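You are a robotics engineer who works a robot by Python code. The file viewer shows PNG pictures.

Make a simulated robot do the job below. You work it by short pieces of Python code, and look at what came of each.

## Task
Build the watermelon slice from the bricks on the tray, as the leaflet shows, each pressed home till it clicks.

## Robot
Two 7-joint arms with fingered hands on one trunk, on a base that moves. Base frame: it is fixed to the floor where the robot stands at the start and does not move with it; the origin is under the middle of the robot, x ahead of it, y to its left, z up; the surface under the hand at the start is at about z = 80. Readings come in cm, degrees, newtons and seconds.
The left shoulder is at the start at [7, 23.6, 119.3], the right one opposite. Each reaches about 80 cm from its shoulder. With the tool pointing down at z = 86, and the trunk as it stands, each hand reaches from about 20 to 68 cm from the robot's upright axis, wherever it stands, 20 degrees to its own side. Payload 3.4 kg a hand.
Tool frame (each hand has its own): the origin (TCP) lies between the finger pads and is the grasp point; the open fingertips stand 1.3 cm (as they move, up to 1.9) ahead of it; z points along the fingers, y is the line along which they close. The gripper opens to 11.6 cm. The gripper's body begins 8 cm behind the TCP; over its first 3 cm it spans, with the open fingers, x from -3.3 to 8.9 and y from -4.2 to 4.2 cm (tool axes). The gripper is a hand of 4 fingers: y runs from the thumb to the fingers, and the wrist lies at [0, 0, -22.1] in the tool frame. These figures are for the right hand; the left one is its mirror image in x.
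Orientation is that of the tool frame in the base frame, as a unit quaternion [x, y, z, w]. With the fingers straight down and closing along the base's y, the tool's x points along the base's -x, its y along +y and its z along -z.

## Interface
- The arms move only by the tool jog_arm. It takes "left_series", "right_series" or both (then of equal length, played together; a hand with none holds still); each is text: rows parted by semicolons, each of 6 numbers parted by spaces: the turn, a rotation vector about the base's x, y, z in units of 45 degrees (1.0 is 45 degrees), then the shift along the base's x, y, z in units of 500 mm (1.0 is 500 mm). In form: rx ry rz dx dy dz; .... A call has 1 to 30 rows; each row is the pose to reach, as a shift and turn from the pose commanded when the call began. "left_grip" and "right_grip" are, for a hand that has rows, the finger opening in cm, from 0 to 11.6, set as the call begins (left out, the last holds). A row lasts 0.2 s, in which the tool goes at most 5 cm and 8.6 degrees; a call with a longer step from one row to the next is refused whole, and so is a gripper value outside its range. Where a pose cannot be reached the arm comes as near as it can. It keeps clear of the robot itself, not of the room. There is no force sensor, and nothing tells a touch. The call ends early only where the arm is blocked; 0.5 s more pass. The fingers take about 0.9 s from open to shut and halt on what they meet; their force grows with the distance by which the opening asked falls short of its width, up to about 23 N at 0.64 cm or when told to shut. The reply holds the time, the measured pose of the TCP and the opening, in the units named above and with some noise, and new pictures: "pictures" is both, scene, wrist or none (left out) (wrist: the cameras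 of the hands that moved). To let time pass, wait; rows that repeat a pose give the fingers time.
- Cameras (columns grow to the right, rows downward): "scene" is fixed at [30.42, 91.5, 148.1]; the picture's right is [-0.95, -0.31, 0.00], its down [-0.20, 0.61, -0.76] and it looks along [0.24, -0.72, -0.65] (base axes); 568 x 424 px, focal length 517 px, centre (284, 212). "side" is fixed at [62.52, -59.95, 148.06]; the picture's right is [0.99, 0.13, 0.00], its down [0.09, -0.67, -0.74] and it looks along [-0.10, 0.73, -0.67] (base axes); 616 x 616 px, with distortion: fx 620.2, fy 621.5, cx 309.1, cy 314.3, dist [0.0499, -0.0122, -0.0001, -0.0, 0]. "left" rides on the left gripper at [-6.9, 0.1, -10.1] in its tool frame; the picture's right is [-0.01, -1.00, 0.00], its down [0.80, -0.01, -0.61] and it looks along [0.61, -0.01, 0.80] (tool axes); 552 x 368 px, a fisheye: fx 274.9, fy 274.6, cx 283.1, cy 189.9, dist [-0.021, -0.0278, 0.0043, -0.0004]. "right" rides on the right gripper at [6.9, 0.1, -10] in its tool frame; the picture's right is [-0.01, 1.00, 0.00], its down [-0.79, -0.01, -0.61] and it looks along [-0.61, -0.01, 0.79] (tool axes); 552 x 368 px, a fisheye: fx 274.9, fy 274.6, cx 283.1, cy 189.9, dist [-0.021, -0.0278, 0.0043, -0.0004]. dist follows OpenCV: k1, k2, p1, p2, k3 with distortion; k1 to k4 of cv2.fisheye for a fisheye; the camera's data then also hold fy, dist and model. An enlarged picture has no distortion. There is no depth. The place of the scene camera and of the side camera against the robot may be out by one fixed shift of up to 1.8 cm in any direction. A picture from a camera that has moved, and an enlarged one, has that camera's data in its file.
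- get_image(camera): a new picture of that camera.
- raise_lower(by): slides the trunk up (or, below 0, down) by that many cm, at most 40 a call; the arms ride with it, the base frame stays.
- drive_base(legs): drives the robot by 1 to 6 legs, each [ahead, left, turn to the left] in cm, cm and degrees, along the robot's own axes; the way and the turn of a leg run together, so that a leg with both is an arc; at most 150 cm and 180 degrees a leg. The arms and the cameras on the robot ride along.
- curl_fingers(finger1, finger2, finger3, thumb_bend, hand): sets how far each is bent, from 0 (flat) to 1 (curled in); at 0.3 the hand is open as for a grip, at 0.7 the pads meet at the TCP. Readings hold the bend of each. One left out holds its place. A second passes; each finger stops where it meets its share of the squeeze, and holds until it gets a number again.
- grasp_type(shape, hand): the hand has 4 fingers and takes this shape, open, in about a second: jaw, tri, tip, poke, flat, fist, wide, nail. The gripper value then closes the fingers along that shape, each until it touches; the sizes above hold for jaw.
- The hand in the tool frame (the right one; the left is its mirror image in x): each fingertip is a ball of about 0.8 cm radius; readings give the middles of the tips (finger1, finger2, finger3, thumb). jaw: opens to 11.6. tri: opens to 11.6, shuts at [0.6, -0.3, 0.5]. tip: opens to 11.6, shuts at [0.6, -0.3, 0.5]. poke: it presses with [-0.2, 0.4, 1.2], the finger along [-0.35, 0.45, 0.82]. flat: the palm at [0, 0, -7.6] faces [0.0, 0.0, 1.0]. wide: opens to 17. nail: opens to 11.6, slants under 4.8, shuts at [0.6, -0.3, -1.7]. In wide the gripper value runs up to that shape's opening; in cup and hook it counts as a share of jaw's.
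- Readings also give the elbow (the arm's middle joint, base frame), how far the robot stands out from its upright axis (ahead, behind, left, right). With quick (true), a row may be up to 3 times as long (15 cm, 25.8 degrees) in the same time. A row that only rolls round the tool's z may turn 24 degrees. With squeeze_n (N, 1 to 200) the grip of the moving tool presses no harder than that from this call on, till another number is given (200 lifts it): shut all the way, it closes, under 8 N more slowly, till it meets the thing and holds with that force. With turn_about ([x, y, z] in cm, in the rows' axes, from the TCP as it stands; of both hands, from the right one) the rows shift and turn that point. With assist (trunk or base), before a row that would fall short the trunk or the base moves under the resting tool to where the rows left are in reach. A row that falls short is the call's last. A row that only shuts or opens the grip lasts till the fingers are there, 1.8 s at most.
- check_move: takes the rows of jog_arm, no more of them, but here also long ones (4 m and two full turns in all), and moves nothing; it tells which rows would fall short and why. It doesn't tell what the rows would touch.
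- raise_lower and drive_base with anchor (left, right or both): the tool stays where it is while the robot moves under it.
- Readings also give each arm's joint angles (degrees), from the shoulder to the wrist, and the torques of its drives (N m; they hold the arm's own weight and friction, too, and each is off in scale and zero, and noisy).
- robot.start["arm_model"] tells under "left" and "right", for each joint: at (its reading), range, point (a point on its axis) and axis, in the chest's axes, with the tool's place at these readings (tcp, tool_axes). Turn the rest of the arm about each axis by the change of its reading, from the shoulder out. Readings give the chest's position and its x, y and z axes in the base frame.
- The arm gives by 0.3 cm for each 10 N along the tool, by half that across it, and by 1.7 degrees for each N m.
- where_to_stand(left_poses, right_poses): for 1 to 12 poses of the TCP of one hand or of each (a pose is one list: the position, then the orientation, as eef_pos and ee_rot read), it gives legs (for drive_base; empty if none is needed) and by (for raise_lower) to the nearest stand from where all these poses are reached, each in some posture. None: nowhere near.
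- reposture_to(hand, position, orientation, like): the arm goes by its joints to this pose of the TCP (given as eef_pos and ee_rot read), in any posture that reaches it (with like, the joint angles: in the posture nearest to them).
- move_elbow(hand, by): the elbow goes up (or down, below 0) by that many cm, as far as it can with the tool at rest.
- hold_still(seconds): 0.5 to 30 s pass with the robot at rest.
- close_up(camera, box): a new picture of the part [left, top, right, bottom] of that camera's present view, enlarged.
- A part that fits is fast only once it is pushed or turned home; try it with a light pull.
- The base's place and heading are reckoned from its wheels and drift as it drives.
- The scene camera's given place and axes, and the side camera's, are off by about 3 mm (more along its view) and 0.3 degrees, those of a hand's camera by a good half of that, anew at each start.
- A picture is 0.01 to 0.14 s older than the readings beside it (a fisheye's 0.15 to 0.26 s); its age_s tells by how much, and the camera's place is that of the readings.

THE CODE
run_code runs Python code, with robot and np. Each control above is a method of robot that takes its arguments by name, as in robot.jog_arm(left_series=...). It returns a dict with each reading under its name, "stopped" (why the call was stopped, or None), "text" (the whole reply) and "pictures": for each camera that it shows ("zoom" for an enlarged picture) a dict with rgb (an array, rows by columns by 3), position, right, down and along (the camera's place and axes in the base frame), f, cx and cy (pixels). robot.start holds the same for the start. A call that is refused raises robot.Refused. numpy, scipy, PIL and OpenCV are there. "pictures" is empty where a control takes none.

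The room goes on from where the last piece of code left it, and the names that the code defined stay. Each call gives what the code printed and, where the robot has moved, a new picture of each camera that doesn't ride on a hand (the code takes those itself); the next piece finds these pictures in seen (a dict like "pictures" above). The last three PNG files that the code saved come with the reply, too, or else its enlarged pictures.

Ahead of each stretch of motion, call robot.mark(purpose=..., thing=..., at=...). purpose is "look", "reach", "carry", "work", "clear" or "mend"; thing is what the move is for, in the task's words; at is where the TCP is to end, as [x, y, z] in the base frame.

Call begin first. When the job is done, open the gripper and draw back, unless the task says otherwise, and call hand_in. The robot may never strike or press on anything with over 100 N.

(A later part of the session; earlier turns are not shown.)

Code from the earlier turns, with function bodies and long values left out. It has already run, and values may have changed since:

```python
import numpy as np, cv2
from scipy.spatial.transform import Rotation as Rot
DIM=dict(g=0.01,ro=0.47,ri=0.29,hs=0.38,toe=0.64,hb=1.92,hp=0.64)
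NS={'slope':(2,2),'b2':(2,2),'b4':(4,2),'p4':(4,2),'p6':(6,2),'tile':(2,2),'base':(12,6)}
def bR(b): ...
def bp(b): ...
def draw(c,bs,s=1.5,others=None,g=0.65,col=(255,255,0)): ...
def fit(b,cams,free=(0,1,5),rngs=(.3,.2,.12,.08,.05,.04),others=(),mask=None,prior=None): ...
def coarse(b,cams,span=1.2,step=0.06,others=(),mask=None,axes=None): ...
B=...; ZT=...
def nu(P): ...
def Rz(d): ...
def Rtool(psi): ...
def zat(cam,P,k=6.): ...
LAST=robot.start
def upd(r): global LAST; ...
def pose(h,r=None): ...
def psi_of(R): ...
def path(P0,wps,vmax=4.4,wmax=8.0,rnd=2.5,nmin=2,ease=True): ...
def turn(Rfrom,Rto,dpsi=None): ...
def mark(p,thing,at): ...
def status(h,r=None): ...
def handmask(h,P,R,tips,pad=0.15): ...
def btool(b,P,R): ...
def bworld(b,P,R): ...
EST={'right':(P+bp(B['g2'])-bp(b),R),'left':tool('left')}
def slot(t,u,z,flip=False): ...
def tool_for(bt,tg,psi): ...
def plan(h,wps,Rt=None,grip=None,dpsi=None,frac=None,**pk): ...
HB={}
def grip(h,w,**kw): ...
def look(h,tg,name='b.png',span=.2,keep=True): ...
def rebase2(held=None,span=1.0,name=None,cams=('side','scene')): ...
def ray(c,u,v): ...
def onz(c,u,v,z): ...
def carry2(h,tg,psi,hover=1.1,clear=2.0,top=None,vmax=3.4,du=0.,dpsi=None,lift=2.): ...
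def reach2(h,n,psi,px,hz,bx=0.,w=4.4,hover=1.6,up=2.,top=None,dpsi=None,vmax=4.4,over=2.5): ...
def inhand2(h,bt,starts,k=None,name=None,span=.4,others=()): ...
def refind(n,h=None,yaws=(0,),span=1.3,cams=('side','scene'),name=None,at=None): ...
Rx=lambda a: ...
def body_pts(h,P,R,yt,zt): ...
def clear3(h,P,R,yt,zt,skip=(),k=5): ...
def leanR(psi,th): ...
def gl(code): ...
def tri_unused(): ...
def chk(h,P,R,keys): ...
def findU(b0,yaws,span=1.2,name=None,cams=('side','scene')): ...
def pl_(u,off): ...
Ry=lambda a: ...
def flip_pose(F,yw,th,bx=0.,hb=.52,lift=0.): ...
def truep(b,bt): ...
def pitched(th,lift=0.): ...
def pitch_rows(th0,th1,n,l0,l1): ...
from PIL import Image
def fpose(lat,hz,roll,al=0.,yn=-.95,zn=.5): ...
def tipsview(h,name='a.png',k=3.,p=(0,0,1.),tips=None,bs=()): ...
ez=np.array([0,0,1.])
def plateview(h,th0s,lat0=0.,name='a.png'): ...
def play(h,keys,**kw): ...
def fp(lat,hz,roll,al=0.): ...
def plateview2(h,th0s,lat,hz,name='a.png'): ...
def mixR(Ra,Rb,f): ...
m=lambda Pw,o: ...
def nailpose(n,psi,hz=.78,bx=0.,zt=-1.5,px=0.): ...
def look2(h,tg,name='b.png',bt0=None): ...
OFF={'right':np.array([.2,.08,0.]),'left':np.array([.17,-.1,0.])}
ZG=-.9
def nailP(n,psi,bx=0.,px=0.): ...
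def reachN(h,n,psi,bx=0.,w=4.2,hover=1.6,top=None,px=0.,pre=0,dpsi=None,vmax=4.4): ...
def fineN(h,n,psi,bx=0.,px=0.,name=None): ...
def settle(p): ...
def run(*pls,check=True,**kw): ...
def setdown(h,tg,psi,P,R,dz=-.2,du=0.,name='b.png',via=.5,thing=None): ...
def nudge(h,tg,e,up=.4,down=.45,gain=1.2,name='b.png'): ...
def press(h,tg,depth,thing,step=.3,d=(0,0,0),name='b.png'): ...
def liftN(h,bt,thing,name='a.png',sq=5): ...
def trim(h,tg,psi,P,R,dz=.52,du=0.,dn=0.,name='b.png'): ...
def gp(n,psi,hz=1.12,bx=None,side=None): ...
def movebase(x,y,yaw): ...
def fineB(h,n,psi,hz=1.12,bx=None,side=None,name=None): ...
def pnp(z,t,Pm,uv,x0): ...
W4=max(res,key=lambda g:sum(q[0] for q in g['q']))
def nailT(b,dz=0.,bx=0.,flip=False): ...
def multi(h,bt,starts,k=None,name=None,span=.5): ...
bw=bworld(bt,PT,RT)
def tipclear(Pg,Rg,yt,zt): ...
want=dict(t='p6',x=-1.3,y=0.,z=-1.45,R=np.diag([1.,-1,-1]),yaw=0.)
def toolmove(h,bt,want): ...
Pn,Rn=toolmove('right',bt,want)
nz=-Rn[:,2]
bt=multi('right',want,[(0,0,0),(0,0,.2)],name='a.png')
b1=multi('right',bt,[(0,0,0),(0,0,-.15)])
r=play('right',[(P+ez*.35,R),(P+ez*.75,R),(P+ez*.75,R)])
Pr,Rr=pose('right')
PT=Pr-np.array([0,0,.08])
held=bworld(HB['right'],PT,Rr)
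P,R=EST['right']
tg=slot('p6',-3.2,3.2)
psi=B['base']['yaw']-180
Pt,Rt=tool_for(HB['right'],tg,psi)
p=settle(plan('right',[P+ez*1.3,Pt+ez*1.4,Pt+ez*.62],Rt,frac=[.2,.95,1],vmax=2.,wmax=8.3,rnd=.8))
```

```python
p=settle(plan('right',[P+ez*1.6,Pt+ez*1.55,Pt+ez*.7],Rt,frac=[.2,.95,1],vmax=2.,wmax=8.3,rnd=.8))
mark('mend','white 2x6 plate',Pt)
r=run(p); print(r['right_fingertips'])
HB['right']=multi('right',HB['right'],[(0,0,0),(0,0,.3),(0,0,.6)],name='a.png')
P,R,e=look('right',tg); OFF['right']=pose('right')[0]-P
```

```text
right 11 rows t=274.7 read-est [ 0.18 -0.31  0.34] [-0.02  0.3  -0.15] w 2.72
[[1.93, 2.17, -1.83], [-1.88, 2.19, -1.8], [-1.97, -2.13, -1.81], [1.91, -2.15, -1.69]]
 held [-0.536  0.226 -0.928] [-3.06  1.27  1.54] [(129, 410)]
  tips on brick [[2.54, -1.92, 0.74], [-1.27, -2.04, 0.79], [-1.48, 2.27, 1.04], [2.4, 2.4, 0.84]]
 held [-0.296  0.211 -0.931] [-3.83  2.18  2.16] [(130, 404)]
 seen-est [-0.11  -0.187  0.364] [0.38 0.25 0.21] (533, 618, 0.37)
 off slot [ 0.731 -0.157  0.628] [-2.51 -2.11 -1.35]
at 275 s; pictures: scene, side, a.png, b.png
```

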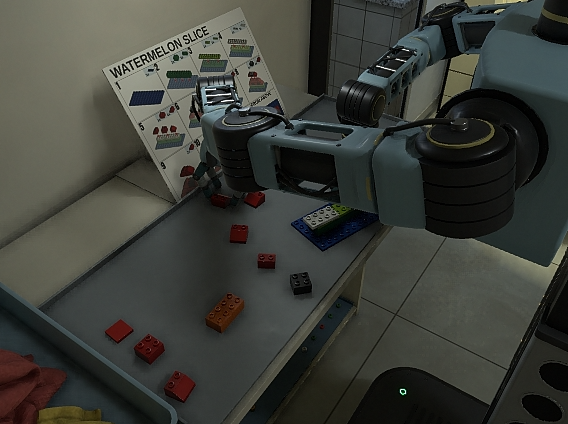

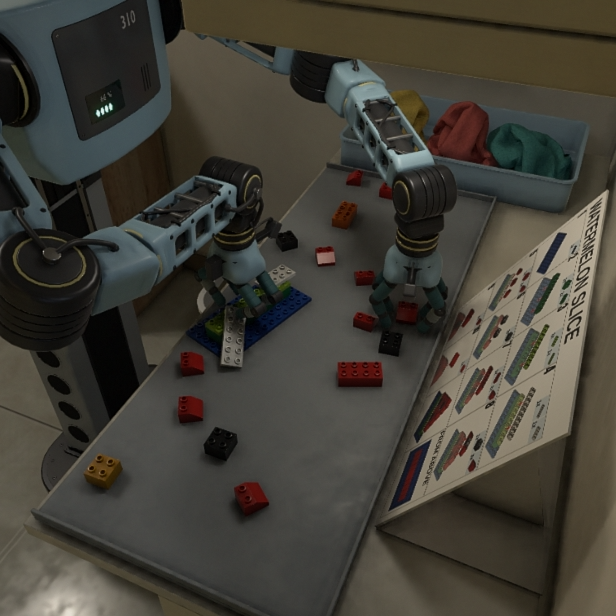

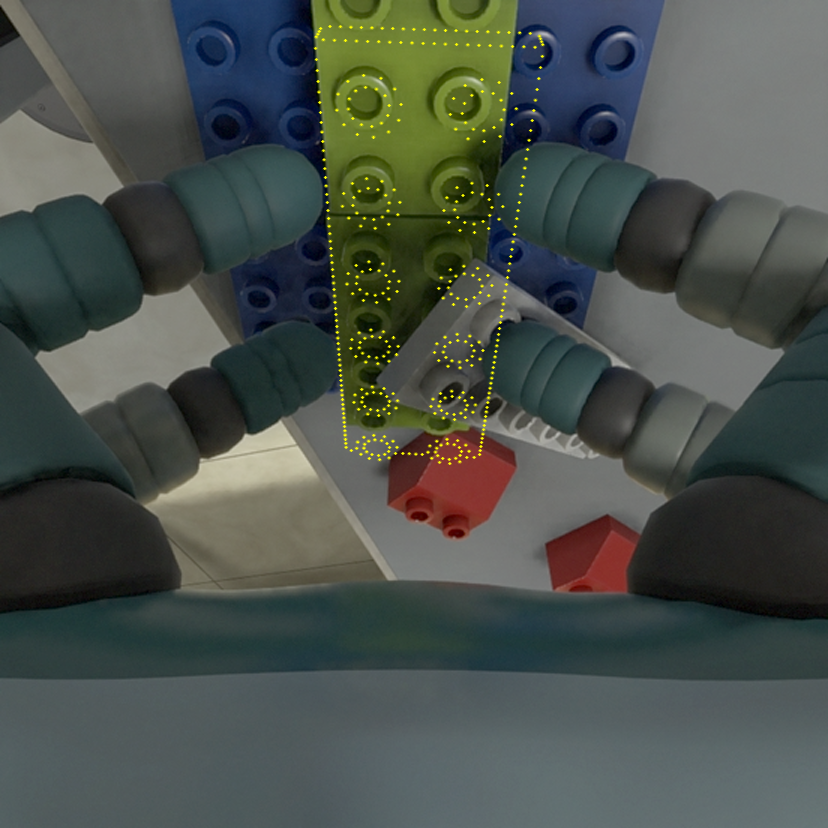

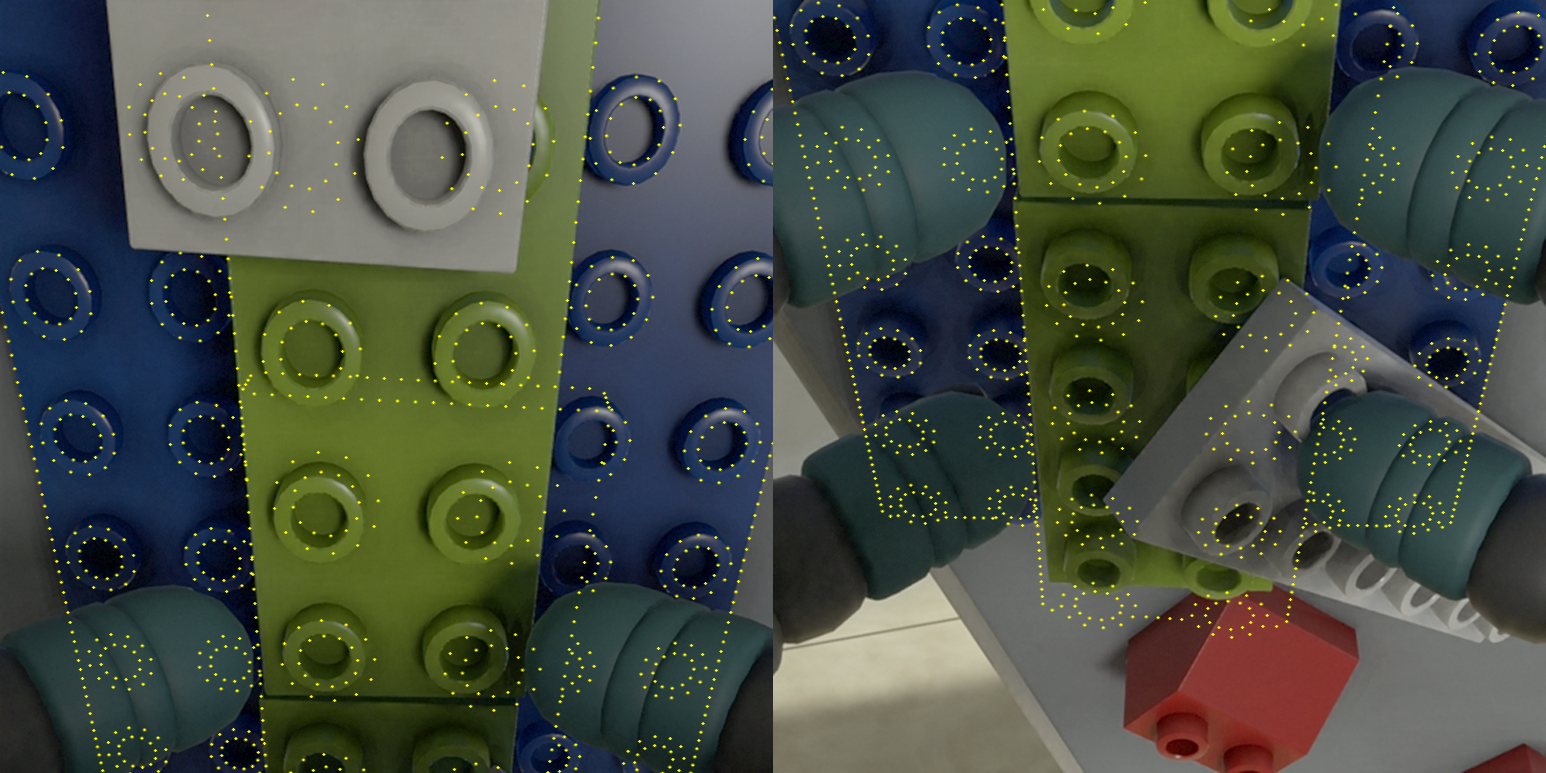

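```python
EST['right']=(P,EST['right'][1])
z=zat('side',np.array([43,5.,83]),6); m=handmask('right',P,R,LAST['right_fingertips'],.25)
res=[]
for a in(-8,-14,-20):
    for rl in(0,6):
        g=dict(bw); g['R']=Rz(a)@bR(bw)@Rx(-rl); g['x']-=.5; g['y']+=.3
        res.append(fit(coarse(g,[z],span=.9,step=.08,mask=m),[z],free=range(6),mask=m,rngs=(.3,.2,.15,.1,.06,.04)))
W6=max(res,key=lambda g:g['q'][0][0]); print(bp(W6),bR(W6).round(2),W6['q'],'corners z',[round((bp(W6)+bR(W6)@[a,b,0])[2]-ZT,2) for a in(4.771,-4.771) for b in(1.571,-1.571)])
print('corners on base',[(bR(B['base']).T@(bp(W6)+bR(W6)@[a,b,0]-bp(B['base']))).round(1).tolist() for a in(4.771,-4.771) for b in(1.571,-1.571)])
print('tips on plate',[(bR(W6).T@(P+R@t-bp(W6))).round(2).tolist() for t in np.array(LAST['right_fingertips'])])
Image.fromarray(draw(z,[W6,B['base']],2)).save('a.png')
```

```text
[42.992  4.781 83.382] [[-0.1  -0.89  0.44]
 [ 0.92 -0.25 -0.3 ]
 [ 0.37  0.37  0.85]] [(446, 479)] corners z [np.float64(4.79), np.float64(3.62), np.float64(1.23), np.float64(0.05)]
corners on base [[-4.4, 0.6, 4.8], [-2.2, -1.3, 3.6], [-11.2, -5.1, 1.2], [-9.0, -7.0, 0.1]]
tips on plate [[6.14, -3.07, 1.31], [3.37, -0.46, 1.34], [5.86, 2.31, -0.85], [8.63, -0.4, -1.01]]
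at 275 s; pictures: a.png
```

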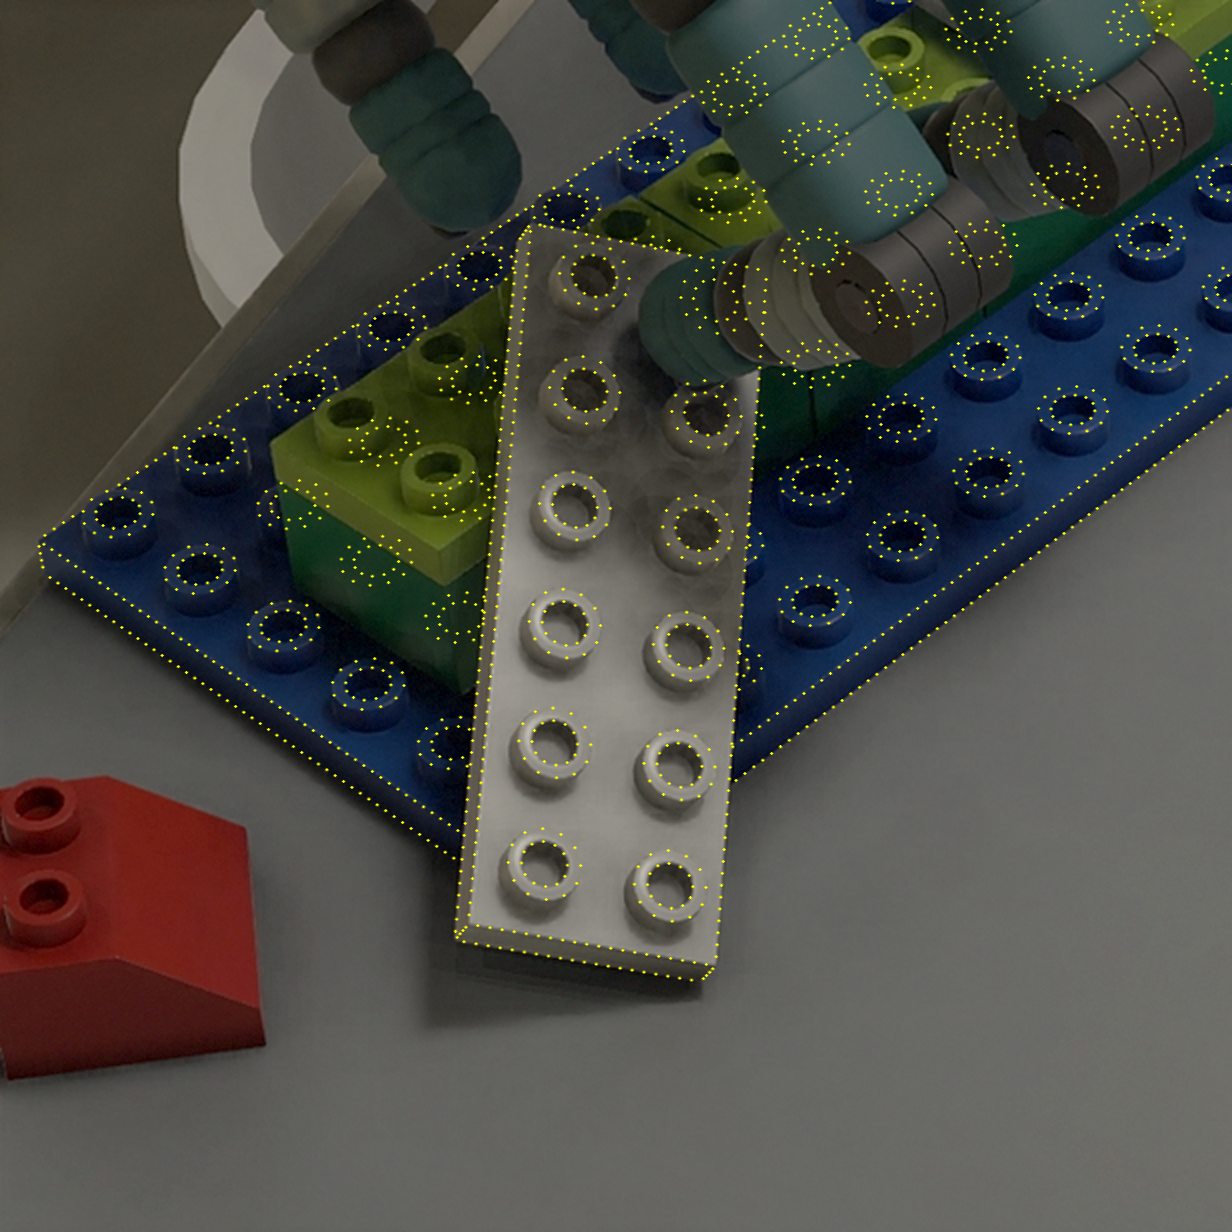

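```python
for bx in(-.3,0,.3,.8,1.3,1.6,1.9):
    Pg,Rg=nailT(W6,dz=-.2,bx=bx); print(bx,tipclear(Pg,Rg,2.62,-1.6),tipclear(Pg,Rg,2.1,-1.75),tipclear(Pg,Rg,1.6,-1.75),clear3('right',Pg,Rg,2.62,-1.6,k=3))
Pg,Rg=nailT(W6,dz=-.2,bx=.3); chk('right',*EST['right'],[(EST['right'][0]+ez*2,EST['right'][1]),(Pg+bR(W6)[:,2]*3,Rg),(Pg,Rg)])
```

```text
-0.3 [0.58, -0.02, 0.19, 1.42] [0.91, -0.08, 0.51, 1.21] [1.16, -0.04, 0.49, 0.94] [('wall', (0.04, 'f')), ('base', (0.64, 'f')), ('tray', (0.83, 'f'))]
0 [0.72, 0.1, 0.3, 1.39] [1.05, 0.03, 0.59, 1.26] [1.01, 0.05, 0.4, 1.04] [('wall', (0.15, 'f')), ('base', (0.58, 'f')), ('tray', (0.94, 'f'))]
0.3 [0.89, 0.27, 0.41, 1.35] [1.13, 0.18, 0.46, 1.3] [0.83, 0.09, 0.38, 1.12] [('wall', (0.27, 'f')), ('base', (0.42, 'f')), ('tray', (1.06, 'f'))]
0.8 [1.06, 0.49, 0.35, 0.9] [0.84, 0.41, 0.38, 0.9] [0.55, 0.14, 0.5, 0.98] [('base', (0.2, 'f')), ('wall', (0.45, 'f')), ('tray', (1.24, 'f'))]
1.3 [0.78, 0.64, 0.24, 0.5] [0.56, 0.58, 0.21, 0.5] [0.32, 0.34, 0.3, 0.6] [('base', (0.06, 'f')), ('wall', (0.38, 'f')), ('tray', (1.43, 'f'))]
1.6 [0.6, 0.7, 0.3, 0.3] [0.41, 0.63, 0.21, 0.29] [0.21, 0.5, 0.38, 0.41] [('base', (0.05, 'f')), ('wall', (0.12, 'f')), ('tray', (1.54, 'f'))]
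1.9 [0.43, 0.81, 0.33, 0.15] [0.28, 0.74, 0.31, 0.14] [0.08, 0.63, 0.49, 0.27] [('wall', (-0.12, 'f')), ('base', (0.08, 'f')), ('tray', (1.65, 'f'))]
every row is in reach
right fingertips at the last pose, as now bent (base frame): [[45.3, 7.3, 83.9], [45.7, 3.8, 82.4], [41.8, 2.7, 84.1], [41.4, 6.2, 85.4]]
at 275 s; pictures: scene, side
```

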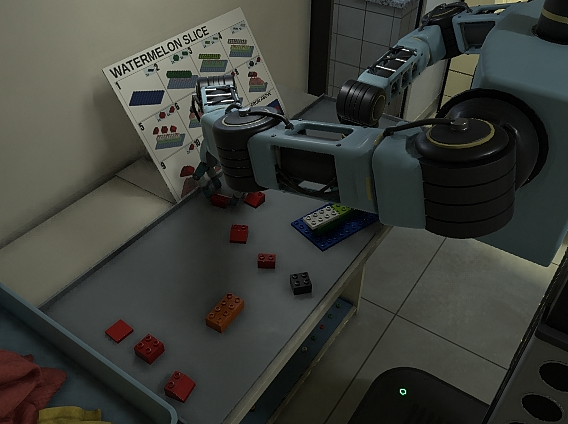

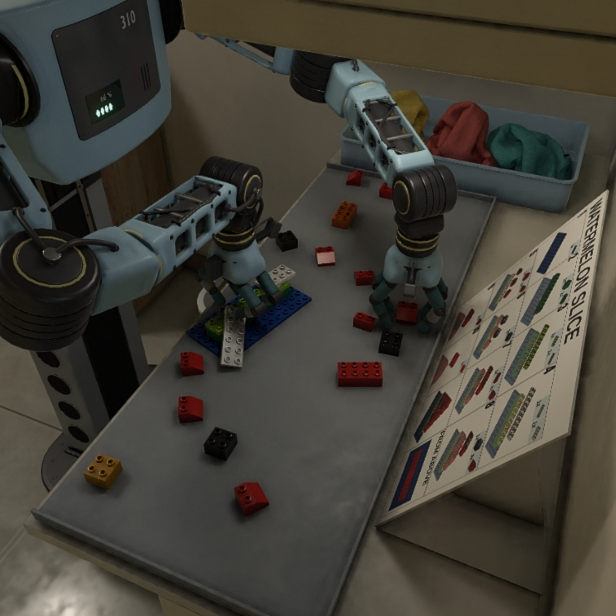

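```python
P,R=EST['right']; Pg,Rg=nailT(W6,dz=-.2,bx=.2); nz=bR(W6)[:,2]
mark('mend','white 2x6 plate',Pg)
r=run(plan('right',[P+ez*2.,Pg+nz*3.6],Rg,frac=[.05,1],vmax=2.,rnd=.8))
r=run(settle(plan('right',[Pg+nz*1.5],Rg,grip=3.9,vmax=1.2)))
bt=multi('right',btool(W6,*EST['right']),[(0,0,0),(0,0,0,4,0,0),(0,0,0,-4,0,0),(0,0,0,0,3,0),(0,0,0,0,-3,0)],name='a.png',span=.7)
```

```text
right 9 rows t=276.9 read-est [ 0.17  0.09 -0.09] [ 0.18 -0.12 -0.18] w 2.7
right 5 rows t=278.1 read-est [ 0.34  0.1  -0.05] [-0.01 -0.11 -0.3 ] w 3.9
 held [-0.024  0.041  0.484] [0.58 0.33 1.35] [(461, 466)]
  tips on brick [[1.96, -2.43, 2.07], [-1.9, -2.54, 2.15], [-1.86, 2.68, 2.04], [1.88, 2.75, 2.07]]
at 278 s; pictures: scene, side, a.png
```

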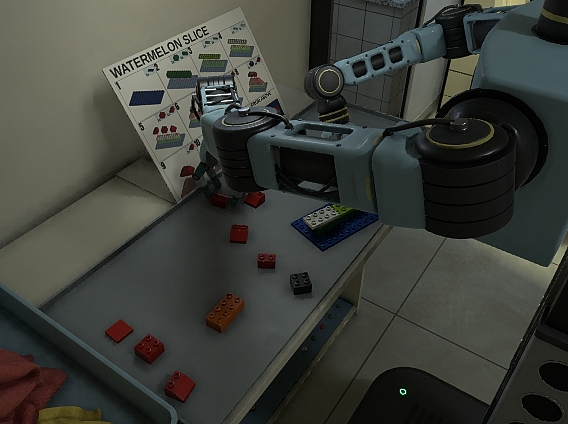

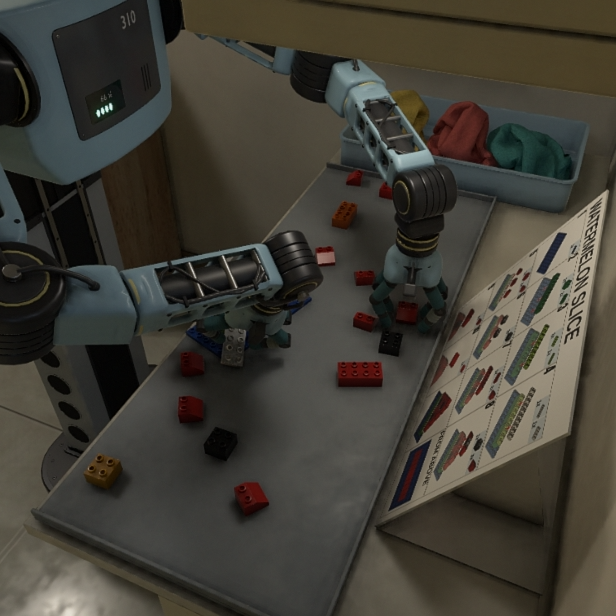

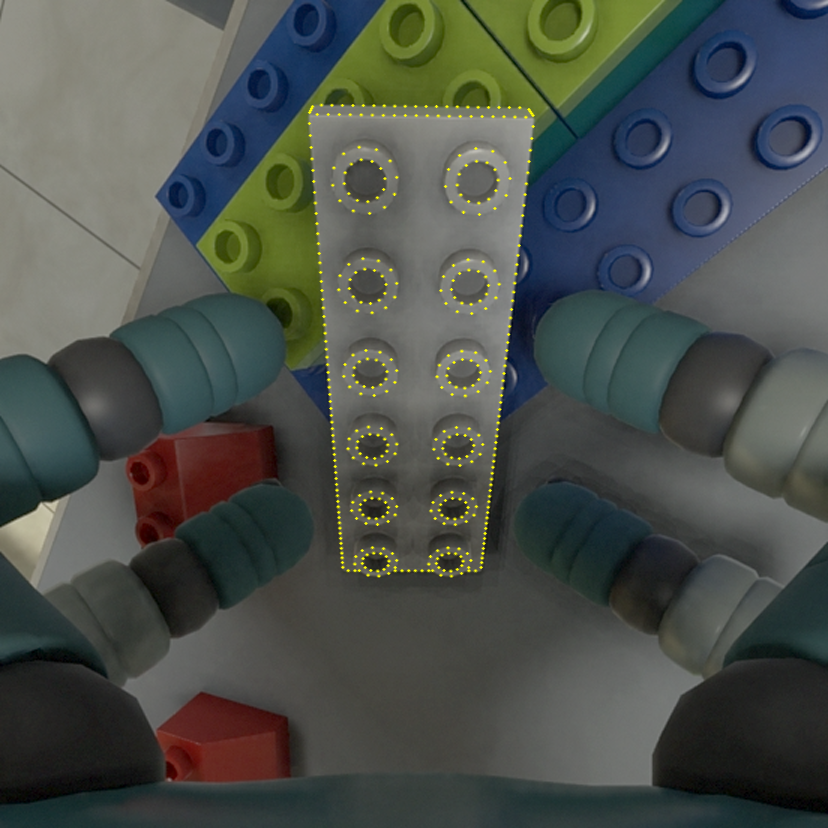

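```python
status('right'); status('left')
print(B['base'], W6, W4, bt, nz)
z1=zat('side',[44,8,83],4.) if True else None
Image.fromarray(z1['rgb']).save('a.png')
r=robot.get_image(camera='right'); Image.fromarray(r['pictures']['right']['rgb']).save('b.png')
r=robot.get_image(camera='side'); Image.fromarray(r['pictures']['side']['rgb']).save('c.png')
```

```text
right t 278.1 P [43.49  4.95 83.75] psi -84.02 tilt [19.06 25.5 ] w 3.9 q [63.6, 41.2, -86.3, 97.8, 99.0, -87.9, 27.7] 
   tq [6.99, 0.31, 3.14, 3.26, 0.24, 0.15, 0.23] tips [[1.87, 2.54, -1.57], [-2.0, 2.56, -1.63], [-1.83, -2.66, -1.57], [1.91, -2.64, -1.62]]
left t 278.1 P [69.18 13.69 82.59] psi -94.94 tilt [0.09 0.24] w 4.19 q [75.3, 3.5, -93.0, 47.6, 81.6, -77.3, 56.6] 
   tq [14.36, -1.17, 4.71, 0.64, 0.05, 0.01, 0.02] tips [[-1.92, 2.76, 0.42], [1.92, 2.9, 0.46], [1.91, -2.86, 0.41], [-1.89, -2.78, 0.39]]
{'t': 'base', 'x': np.float64(44.0523654374277), 'y': np.float64(12.160860957279775), 'yaw': np.float64(56.50451589253787), 'z': np.float64(80.95826827239769)} {'t': 'p6', 'x': np.float64(42.992440945677046), 'y': np.float64(4.780609946350165), 'z': np.float64(83.38191073003887), 'R': array([[-0.101, -0.893,  0.438],
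       [ 0.922, -0.249, -0.296],
       [ 0.374,  0.374,  0.849]]), 'yaw': np.float64(96.2424946367413), 'q': [(446, 479)]} {'t': 'p4', 'x': np.float64(47.60145840041674), 'y': np.float64(17.691655212736052), 'z': np.float64(84.57511845095954), 'yaw': np.float64(52.47142734971034), 'R': array([[ 0.609, -0.793, -0.   ],
       [ 0.793,  0.609,  0.004],
       [-0.003, -0.003,  1.   ]]), 'q': [(350, 361), (359, 365)]} {'t': 'p6', 'x': np.float64(-0.02434130049644736), 'y': np.float64(0.04101458888147305), 'z': np.float64(0.4844733845727491), 'R': array([[ 1.   ,  0.024, -0.006],
       [ 0.024, -1.   ,  0.01 ],
       [-0.006, -0.01 , -1.   ]]), 'yaw': np.float64(1.3509996806066635), 'q': [(461, 466)]} [ 0.438 -0.296  0.849]
at 278 s; pictures: a.png, b.png, c.png
```

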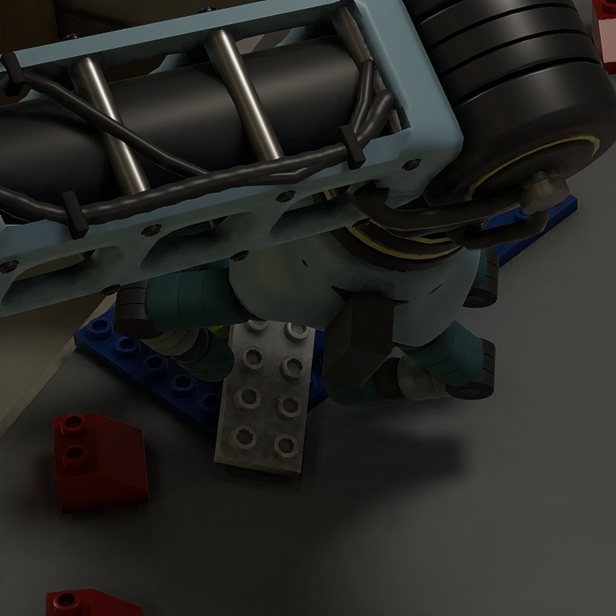

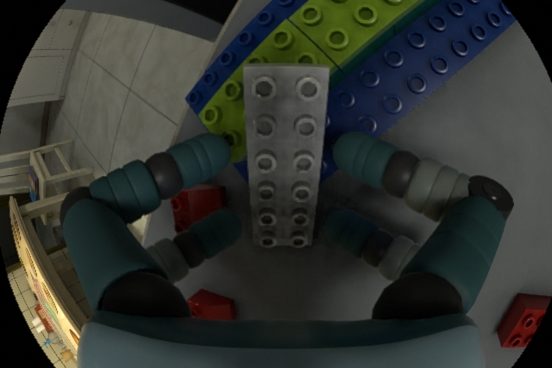

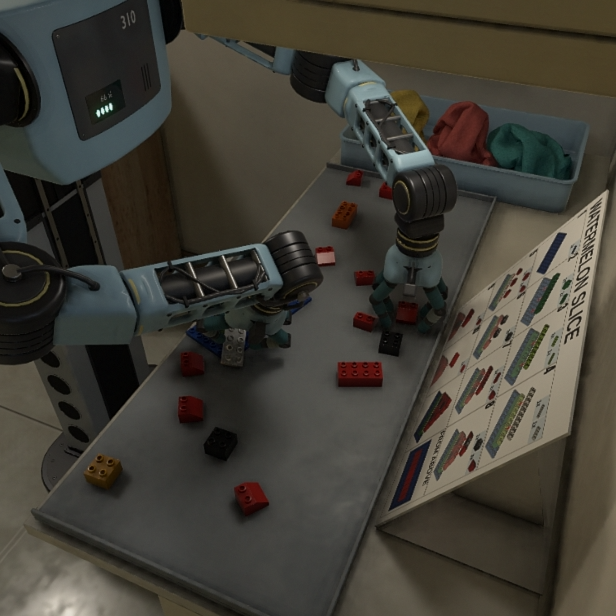

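```python
print(DIM,NS,ZG)
print(EST['right'], OFF)
for x in(-.2,-.8,.4):
  for z in(-1.1,-.95):
    want=dict(t='p6',x=x,y=0.,z=z,R=np.diag([1.,-1,-1]),yaw=0.)
    Pg,Rg=toolmove('right',bt,want); print(x,z,Pg.round(2),tipclear(Pg,Rg,2.6,-1.6),tipclear(Pg,Rg,1.7,-1.8))
z=tipsview('right',k=2.,bs=[bt])
```

```text
{'g': 0.029, 'ro': 0.457, 'ri': 0.29, 'hs': 0.42, 'toe': 0.677, 'hb': 1.885, 'hp': 0.603} {'slope': (2, 2), 'b2': (2, 2), 'b4': (4, 2), 'p4': (4, 2), 'p6': (6, 2), 'tile': (2, 2), 'base': (12, 6)} -0.9
(array([43.147,  4.847, 83.796]), array([[-0.101,  0.893, -0.438],
       [ 0.922,  0.249,  0.296],
       [ 0.374, -0.374, -0.849]])) {'right': array([ 0.295, -0.119, -0.02 ]), 'left': array([ 0.206,  0.103, -0.054])}
-0.2 -1.1 [42.47  5.49 82.51] [0.79, 0.23, 0.32, 1.19] [0.91, 0.06, 0.32, 1.16]
-0.2 -0.95 [42.53  5.45 82.63] [0.91, 0.36, 0.45, 1.25] [0.99, 0.16, 0.47, 1.29]
-0.8 -1.1 [42.42  6.05 82.73] [0.95, 0.57, 0.21, 0.66] [0.57, 0.22, 0.34, 0.77]
-0.8 -0.95 [42.49  6.   82.86] [1.09, 0.67, 0.33, 0.74] [0.67, 0.34, 0.46, 0.86]
0.4 -1.1 [42.51  4.94 82.29] [0.48, -0.04, 0.1, 1.34] [1.06, -0.02, 0.46, 1.0]
0.4 -0.95 [42.58  4.89 82.41] [0.61, 0.08, 0.23, 1.46] [1.17, 0.04, 0.59, 1.12]
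at 278 s; pictures: a.png
```

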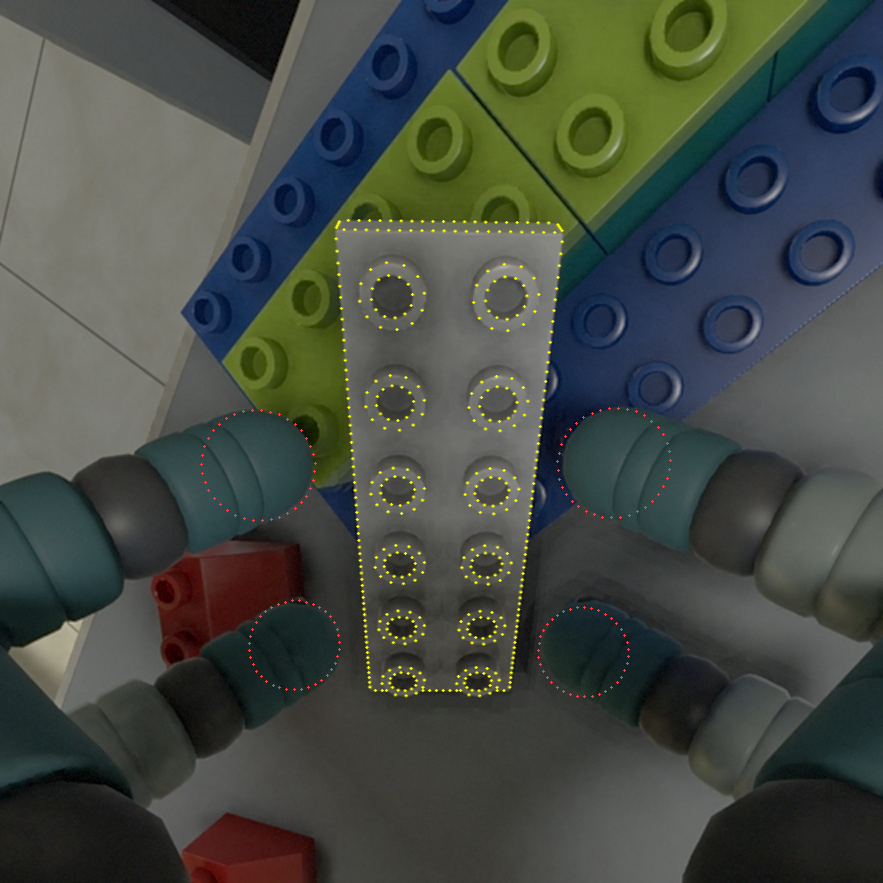

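```python
h='right'
want=dict(t='p6',x=-.35,y=0.,z=-1.1,R=np.diag([1.,-1,-1]),yaw=0.)
Pg,Rg=toolmove(h,bt,want); P,R=EST[h]
mark('mend','white 2x6 plate',Pg)
play(h,[(P+(Pg-P)*k,Rg) for k in(.4,.8,1,1)])
bt=inhand2(h,want,[(0,0,0),(0,0,.2)],name='a.png'); print(LAST['right_fingertips'])
```

```text
held [-0.223  0.046 -1.186] [-0.38  0.08  0.24] [(445, 459)]
  tips on brick [[2.1, -2.49, 0.37], [-1.77, -2.52, 0.43], [-1.62, 2.7, 0.4], [2.12, 2.69, 0.45]]
[[1.87, 2.54, -1.57], [-2.0, 2.56, -1.63], [-1.83, -2.66, -1.57], [1.91, -2.64, -1.62]]
at 279 s; pictures: scene, side, a.png
```

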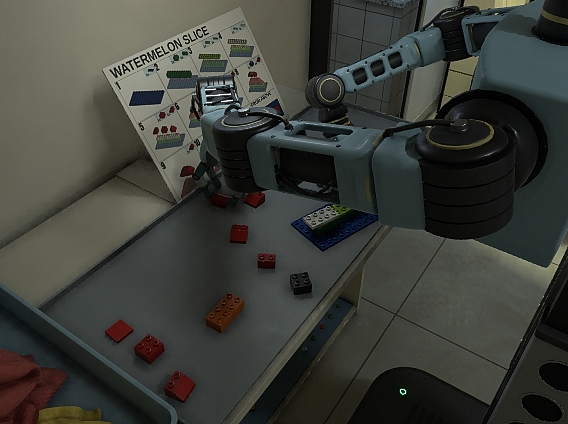

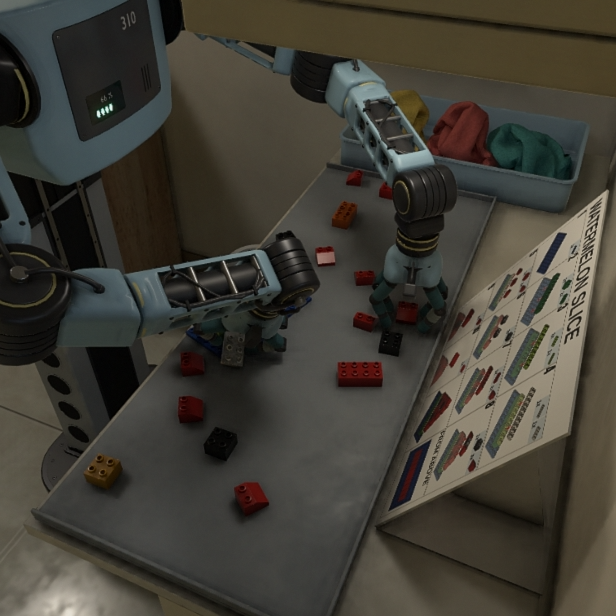

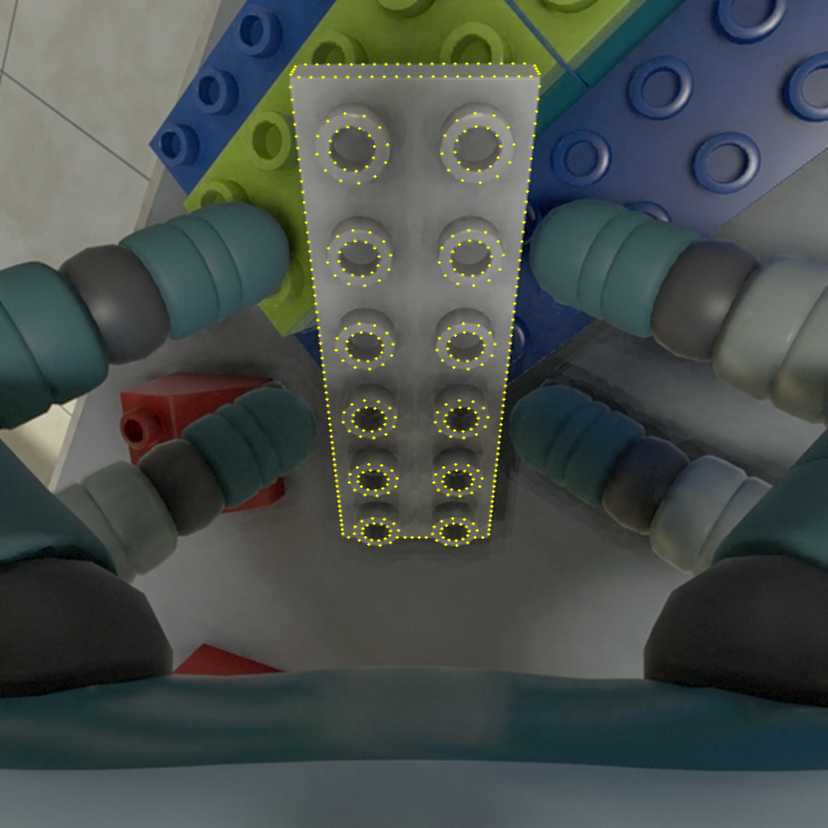

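```python
h='right'; P,R=EST[h]; W6=bworld(bt,P,R); Rl=Rtool(psi_of(R)); Pe=np.array([48.2,1.3,ZT+.35])
wl=turn(R,Rl); keys=[]
for s,f,l in[(0,0,.6),(.12,.05,1.),(.35,.2,1.),(.65,.5,.7),(.9,.78,.3),(1,1,0),(1,1,0)]:
    keys.append((P+(Pe-P)*[s,s,f]+nz*l,Rot.from_rotvec(np.radians(wl*f)).as_matrix()@R))
for Pk,Rk in keys:
    w=bworld(dict(bt,z=-.7,y=0),Pk,Rk); cs=[bp(w)+bR(w)@[a,b,0] for a in(-4.8,4.8) for b in(-1.6,1.6)]
    print(Pk.round(2),tipclear(Pk,Rk,1.7,-1.9),[round(c[2]-ZT,2) for c in cs],[round((bR(B['base']).T@(c-bp(B['base'])))[1],1) for c in cs])
print(wl,[np.linalg.norm(turn(a[1],b[1])).round(1) for a,b in zip(keys,keys[1:])])
```

```text
[42.72  5.45 83.07] [1.28, 0.65, 1.02, 1.54] [np.float64(0.23), np.float64(1.47), np.float64(3.77), np.float64(5.01)] [np.float64(-6.8), np.float64(-4.8), np.float64(-1.3), np.float64(0.6)]
[43.58  4.82 83.35] [2.16, 1.22, 1.85, 2.1] [np.float64(0.63), np.float64(1.82), np.float64(4.01), np.float64(5.19)] [np.float64(-7.9), np.float64(-5.9), np.float64(-2.4), np.float64(-0.4)]
[44.9   3.82 83.16] [2.38, 2.08, 1.9, 2.36] [np.float64(0.82), np.float64(1.84), np.float64(3.69), np.float64(4.71)] [np.float64(-9.7), np.float64(-7.5), np.float64(-4.0), np.float64(-1.8)]
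[46.5   2.61 82.53] [2.45, 2.31, 1.74, 2.44] [np.float64(0.97), np.float64(1.62), np.float64(2.78), np.float64(3.43)] [np.float64(-11.8), np.float64(-9.5), np.float64(-5.8), np.float64(-3.5)]
[47.76  1.64 81.84] [1.79, 2.11, 1.48, 1.79] [np.float64(1.02), np.float64(1.3), np.float64(1.82), np.float64(2.1)] [np.float64(-13.4), np.float64(-10.9), np.float64(-7.4), np.float64(-4.9)]
[48.2   1.3  81.31] [1.27, 1.27, 1.27, 1.27] [np.float64(1.05), np.float64(1.03), np.float64(1.07), np.float64(1.05)] [np.float64(-13.8), np.float64(-11.3), np.float64(-7.9), np.float64(-5.4)]
[48.2   1.3  81.31] [1.27, 1.27, 1.27, 1.27] [np.float64(1.05), np.float64(1.03), np.float64(1.07), np.float64(1.05)] [np.float64(-13.8), np.float64(-11.3), np.float64(-7.9), np.float64(-5.4)]
[-19.231 -26.292  -4.714] [np.float64(1.6), np.float64(4.9), np.float64(9.9), np.float64(9.2), np.float64(7.2), np.float64(0.0)]
at 279 s; pictures: none, as the robot has not moved
```

```python
keys=[]
for s,f,l in[(0,0,.6),(.14,.06,1.),(.4,.27,1.),(.68,.52,.7),(.9,.77,.3),(1,1,0),(1,1,0)]:
    keys.append((P+(Pe-P)*[s,s,f]+nz*l,Rot.from_rotvec(np.radians(wl*f)).as_matrix()@R))
mark('mend','white 2x6 plate',Pe)
grip(h,0,squeeze_n=5)
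r=play(h,keys); print(r['right_fingertips'],r['right_gripper_width'])
z=tipsview(h,k=2.)
```

```text
right grip 0 -> 1.93 t 280.3 [[1.85, 1.82, -1.65], [-1.88, 1.73, -1.68], [-1.99, -1.8, -1.84], [1.91, -1.8, -1.64]]
[[1.9, 1.43, -1.97], [-1.92, 1.15, -1.97], [-1.89, -1.23, -1.97], [1.85, -1.52, -1.81]] 1.5
at 282 s; pictures: scene, side, a.png
```

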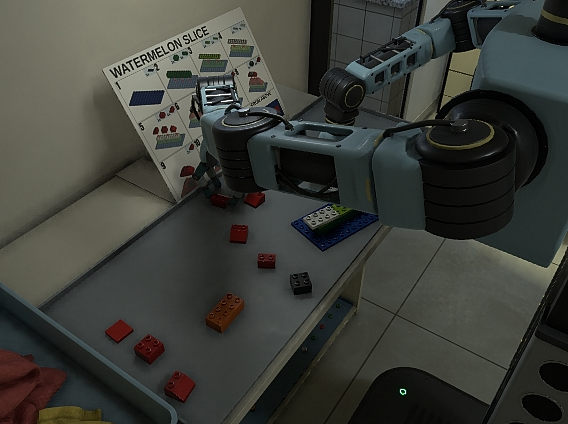

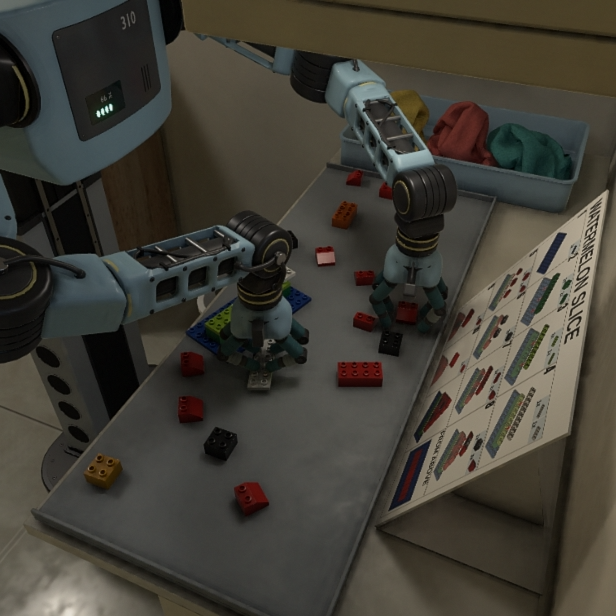

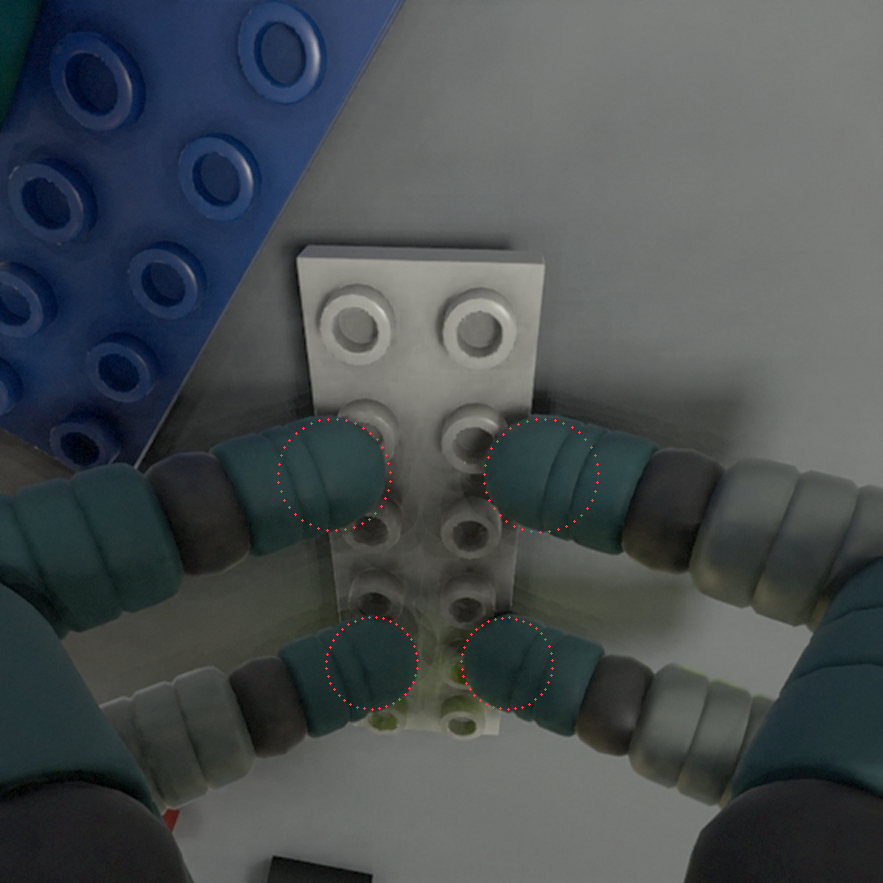

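```python
b1=inhand2(h,dict(want,z=-.5,x=0.),[(0,0,0),(0,0,.5),(0,0,.9),(0,0,.4,0,8,0),(0,0,.4,0,-8,0)],name='a.png')
print(bp(bworld(b1,*EST[h]))-[0,0,ZT])
r=robot.get_image(camera='right'); print({k:v for k,v in r.items() if 'right' in k})
z1=zat('side',[48.2,1.3,81.5],6.); Image.fromarray(z1['rgb']).save('b.png')
```

```text
held [-0.138 -0.271 -0.559] [-4.19  0.73  0.99] [(261, 288)]
  tips on brick [[2.09, -1.76, 1.26], [-1.74, -1.55, 1.32], [-1.75, 0.82, 1.5], [1.98, 1.19, 1.31]]
[47.942  1.14   0.909]
{}
at 282 s; pictures: a.png, b.png
```

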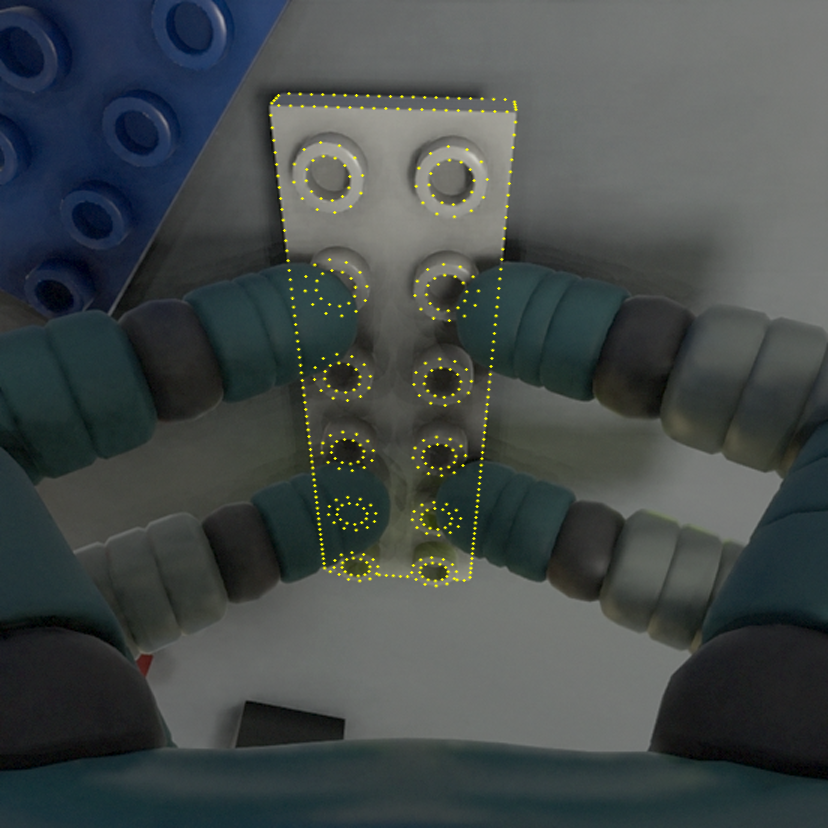

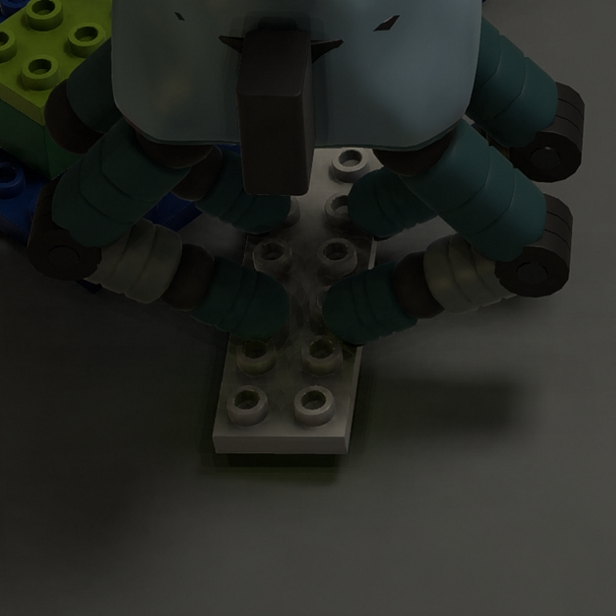

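```python
r=upd(robot.hold_still(seconds=.7)); print(r['time_s'],r['right_fingertips'],r['right_gripper_width'])
b2=inhand2(h,b1,[(0,0,0),(0,0,.9)],name='a.png'); print(bp(bworld(b2,*EST[h]))-[0,0,ZT])
rebase2(span=.6,cams=('side','scene'),name='b.png')
```

```text
282.7 [[1.9, 1.43, -1.97], [-1.92, 1.15, -1.97], [-1.89, -1.23, -1.97], [1.85, -1.52, -1.81]] 1.5
 held [-0.139 -0.269 -0.564] [-4.18  0.73  0.99] [(264, 289)]
  tips on brick [[2.09, -1.76, 1.25], [-1.74, -1.55, 1.32], [-1.75, 0.83, 1.49], [1.98, 1.19, 1.31]]
[47.944  1.139  0.914]
 plate moved [-0.01   0.034  0.   ] -0.07 [(411, 427), (966, 1428)]
at 283 s; pictures: scene, side, a.png, b.png
```

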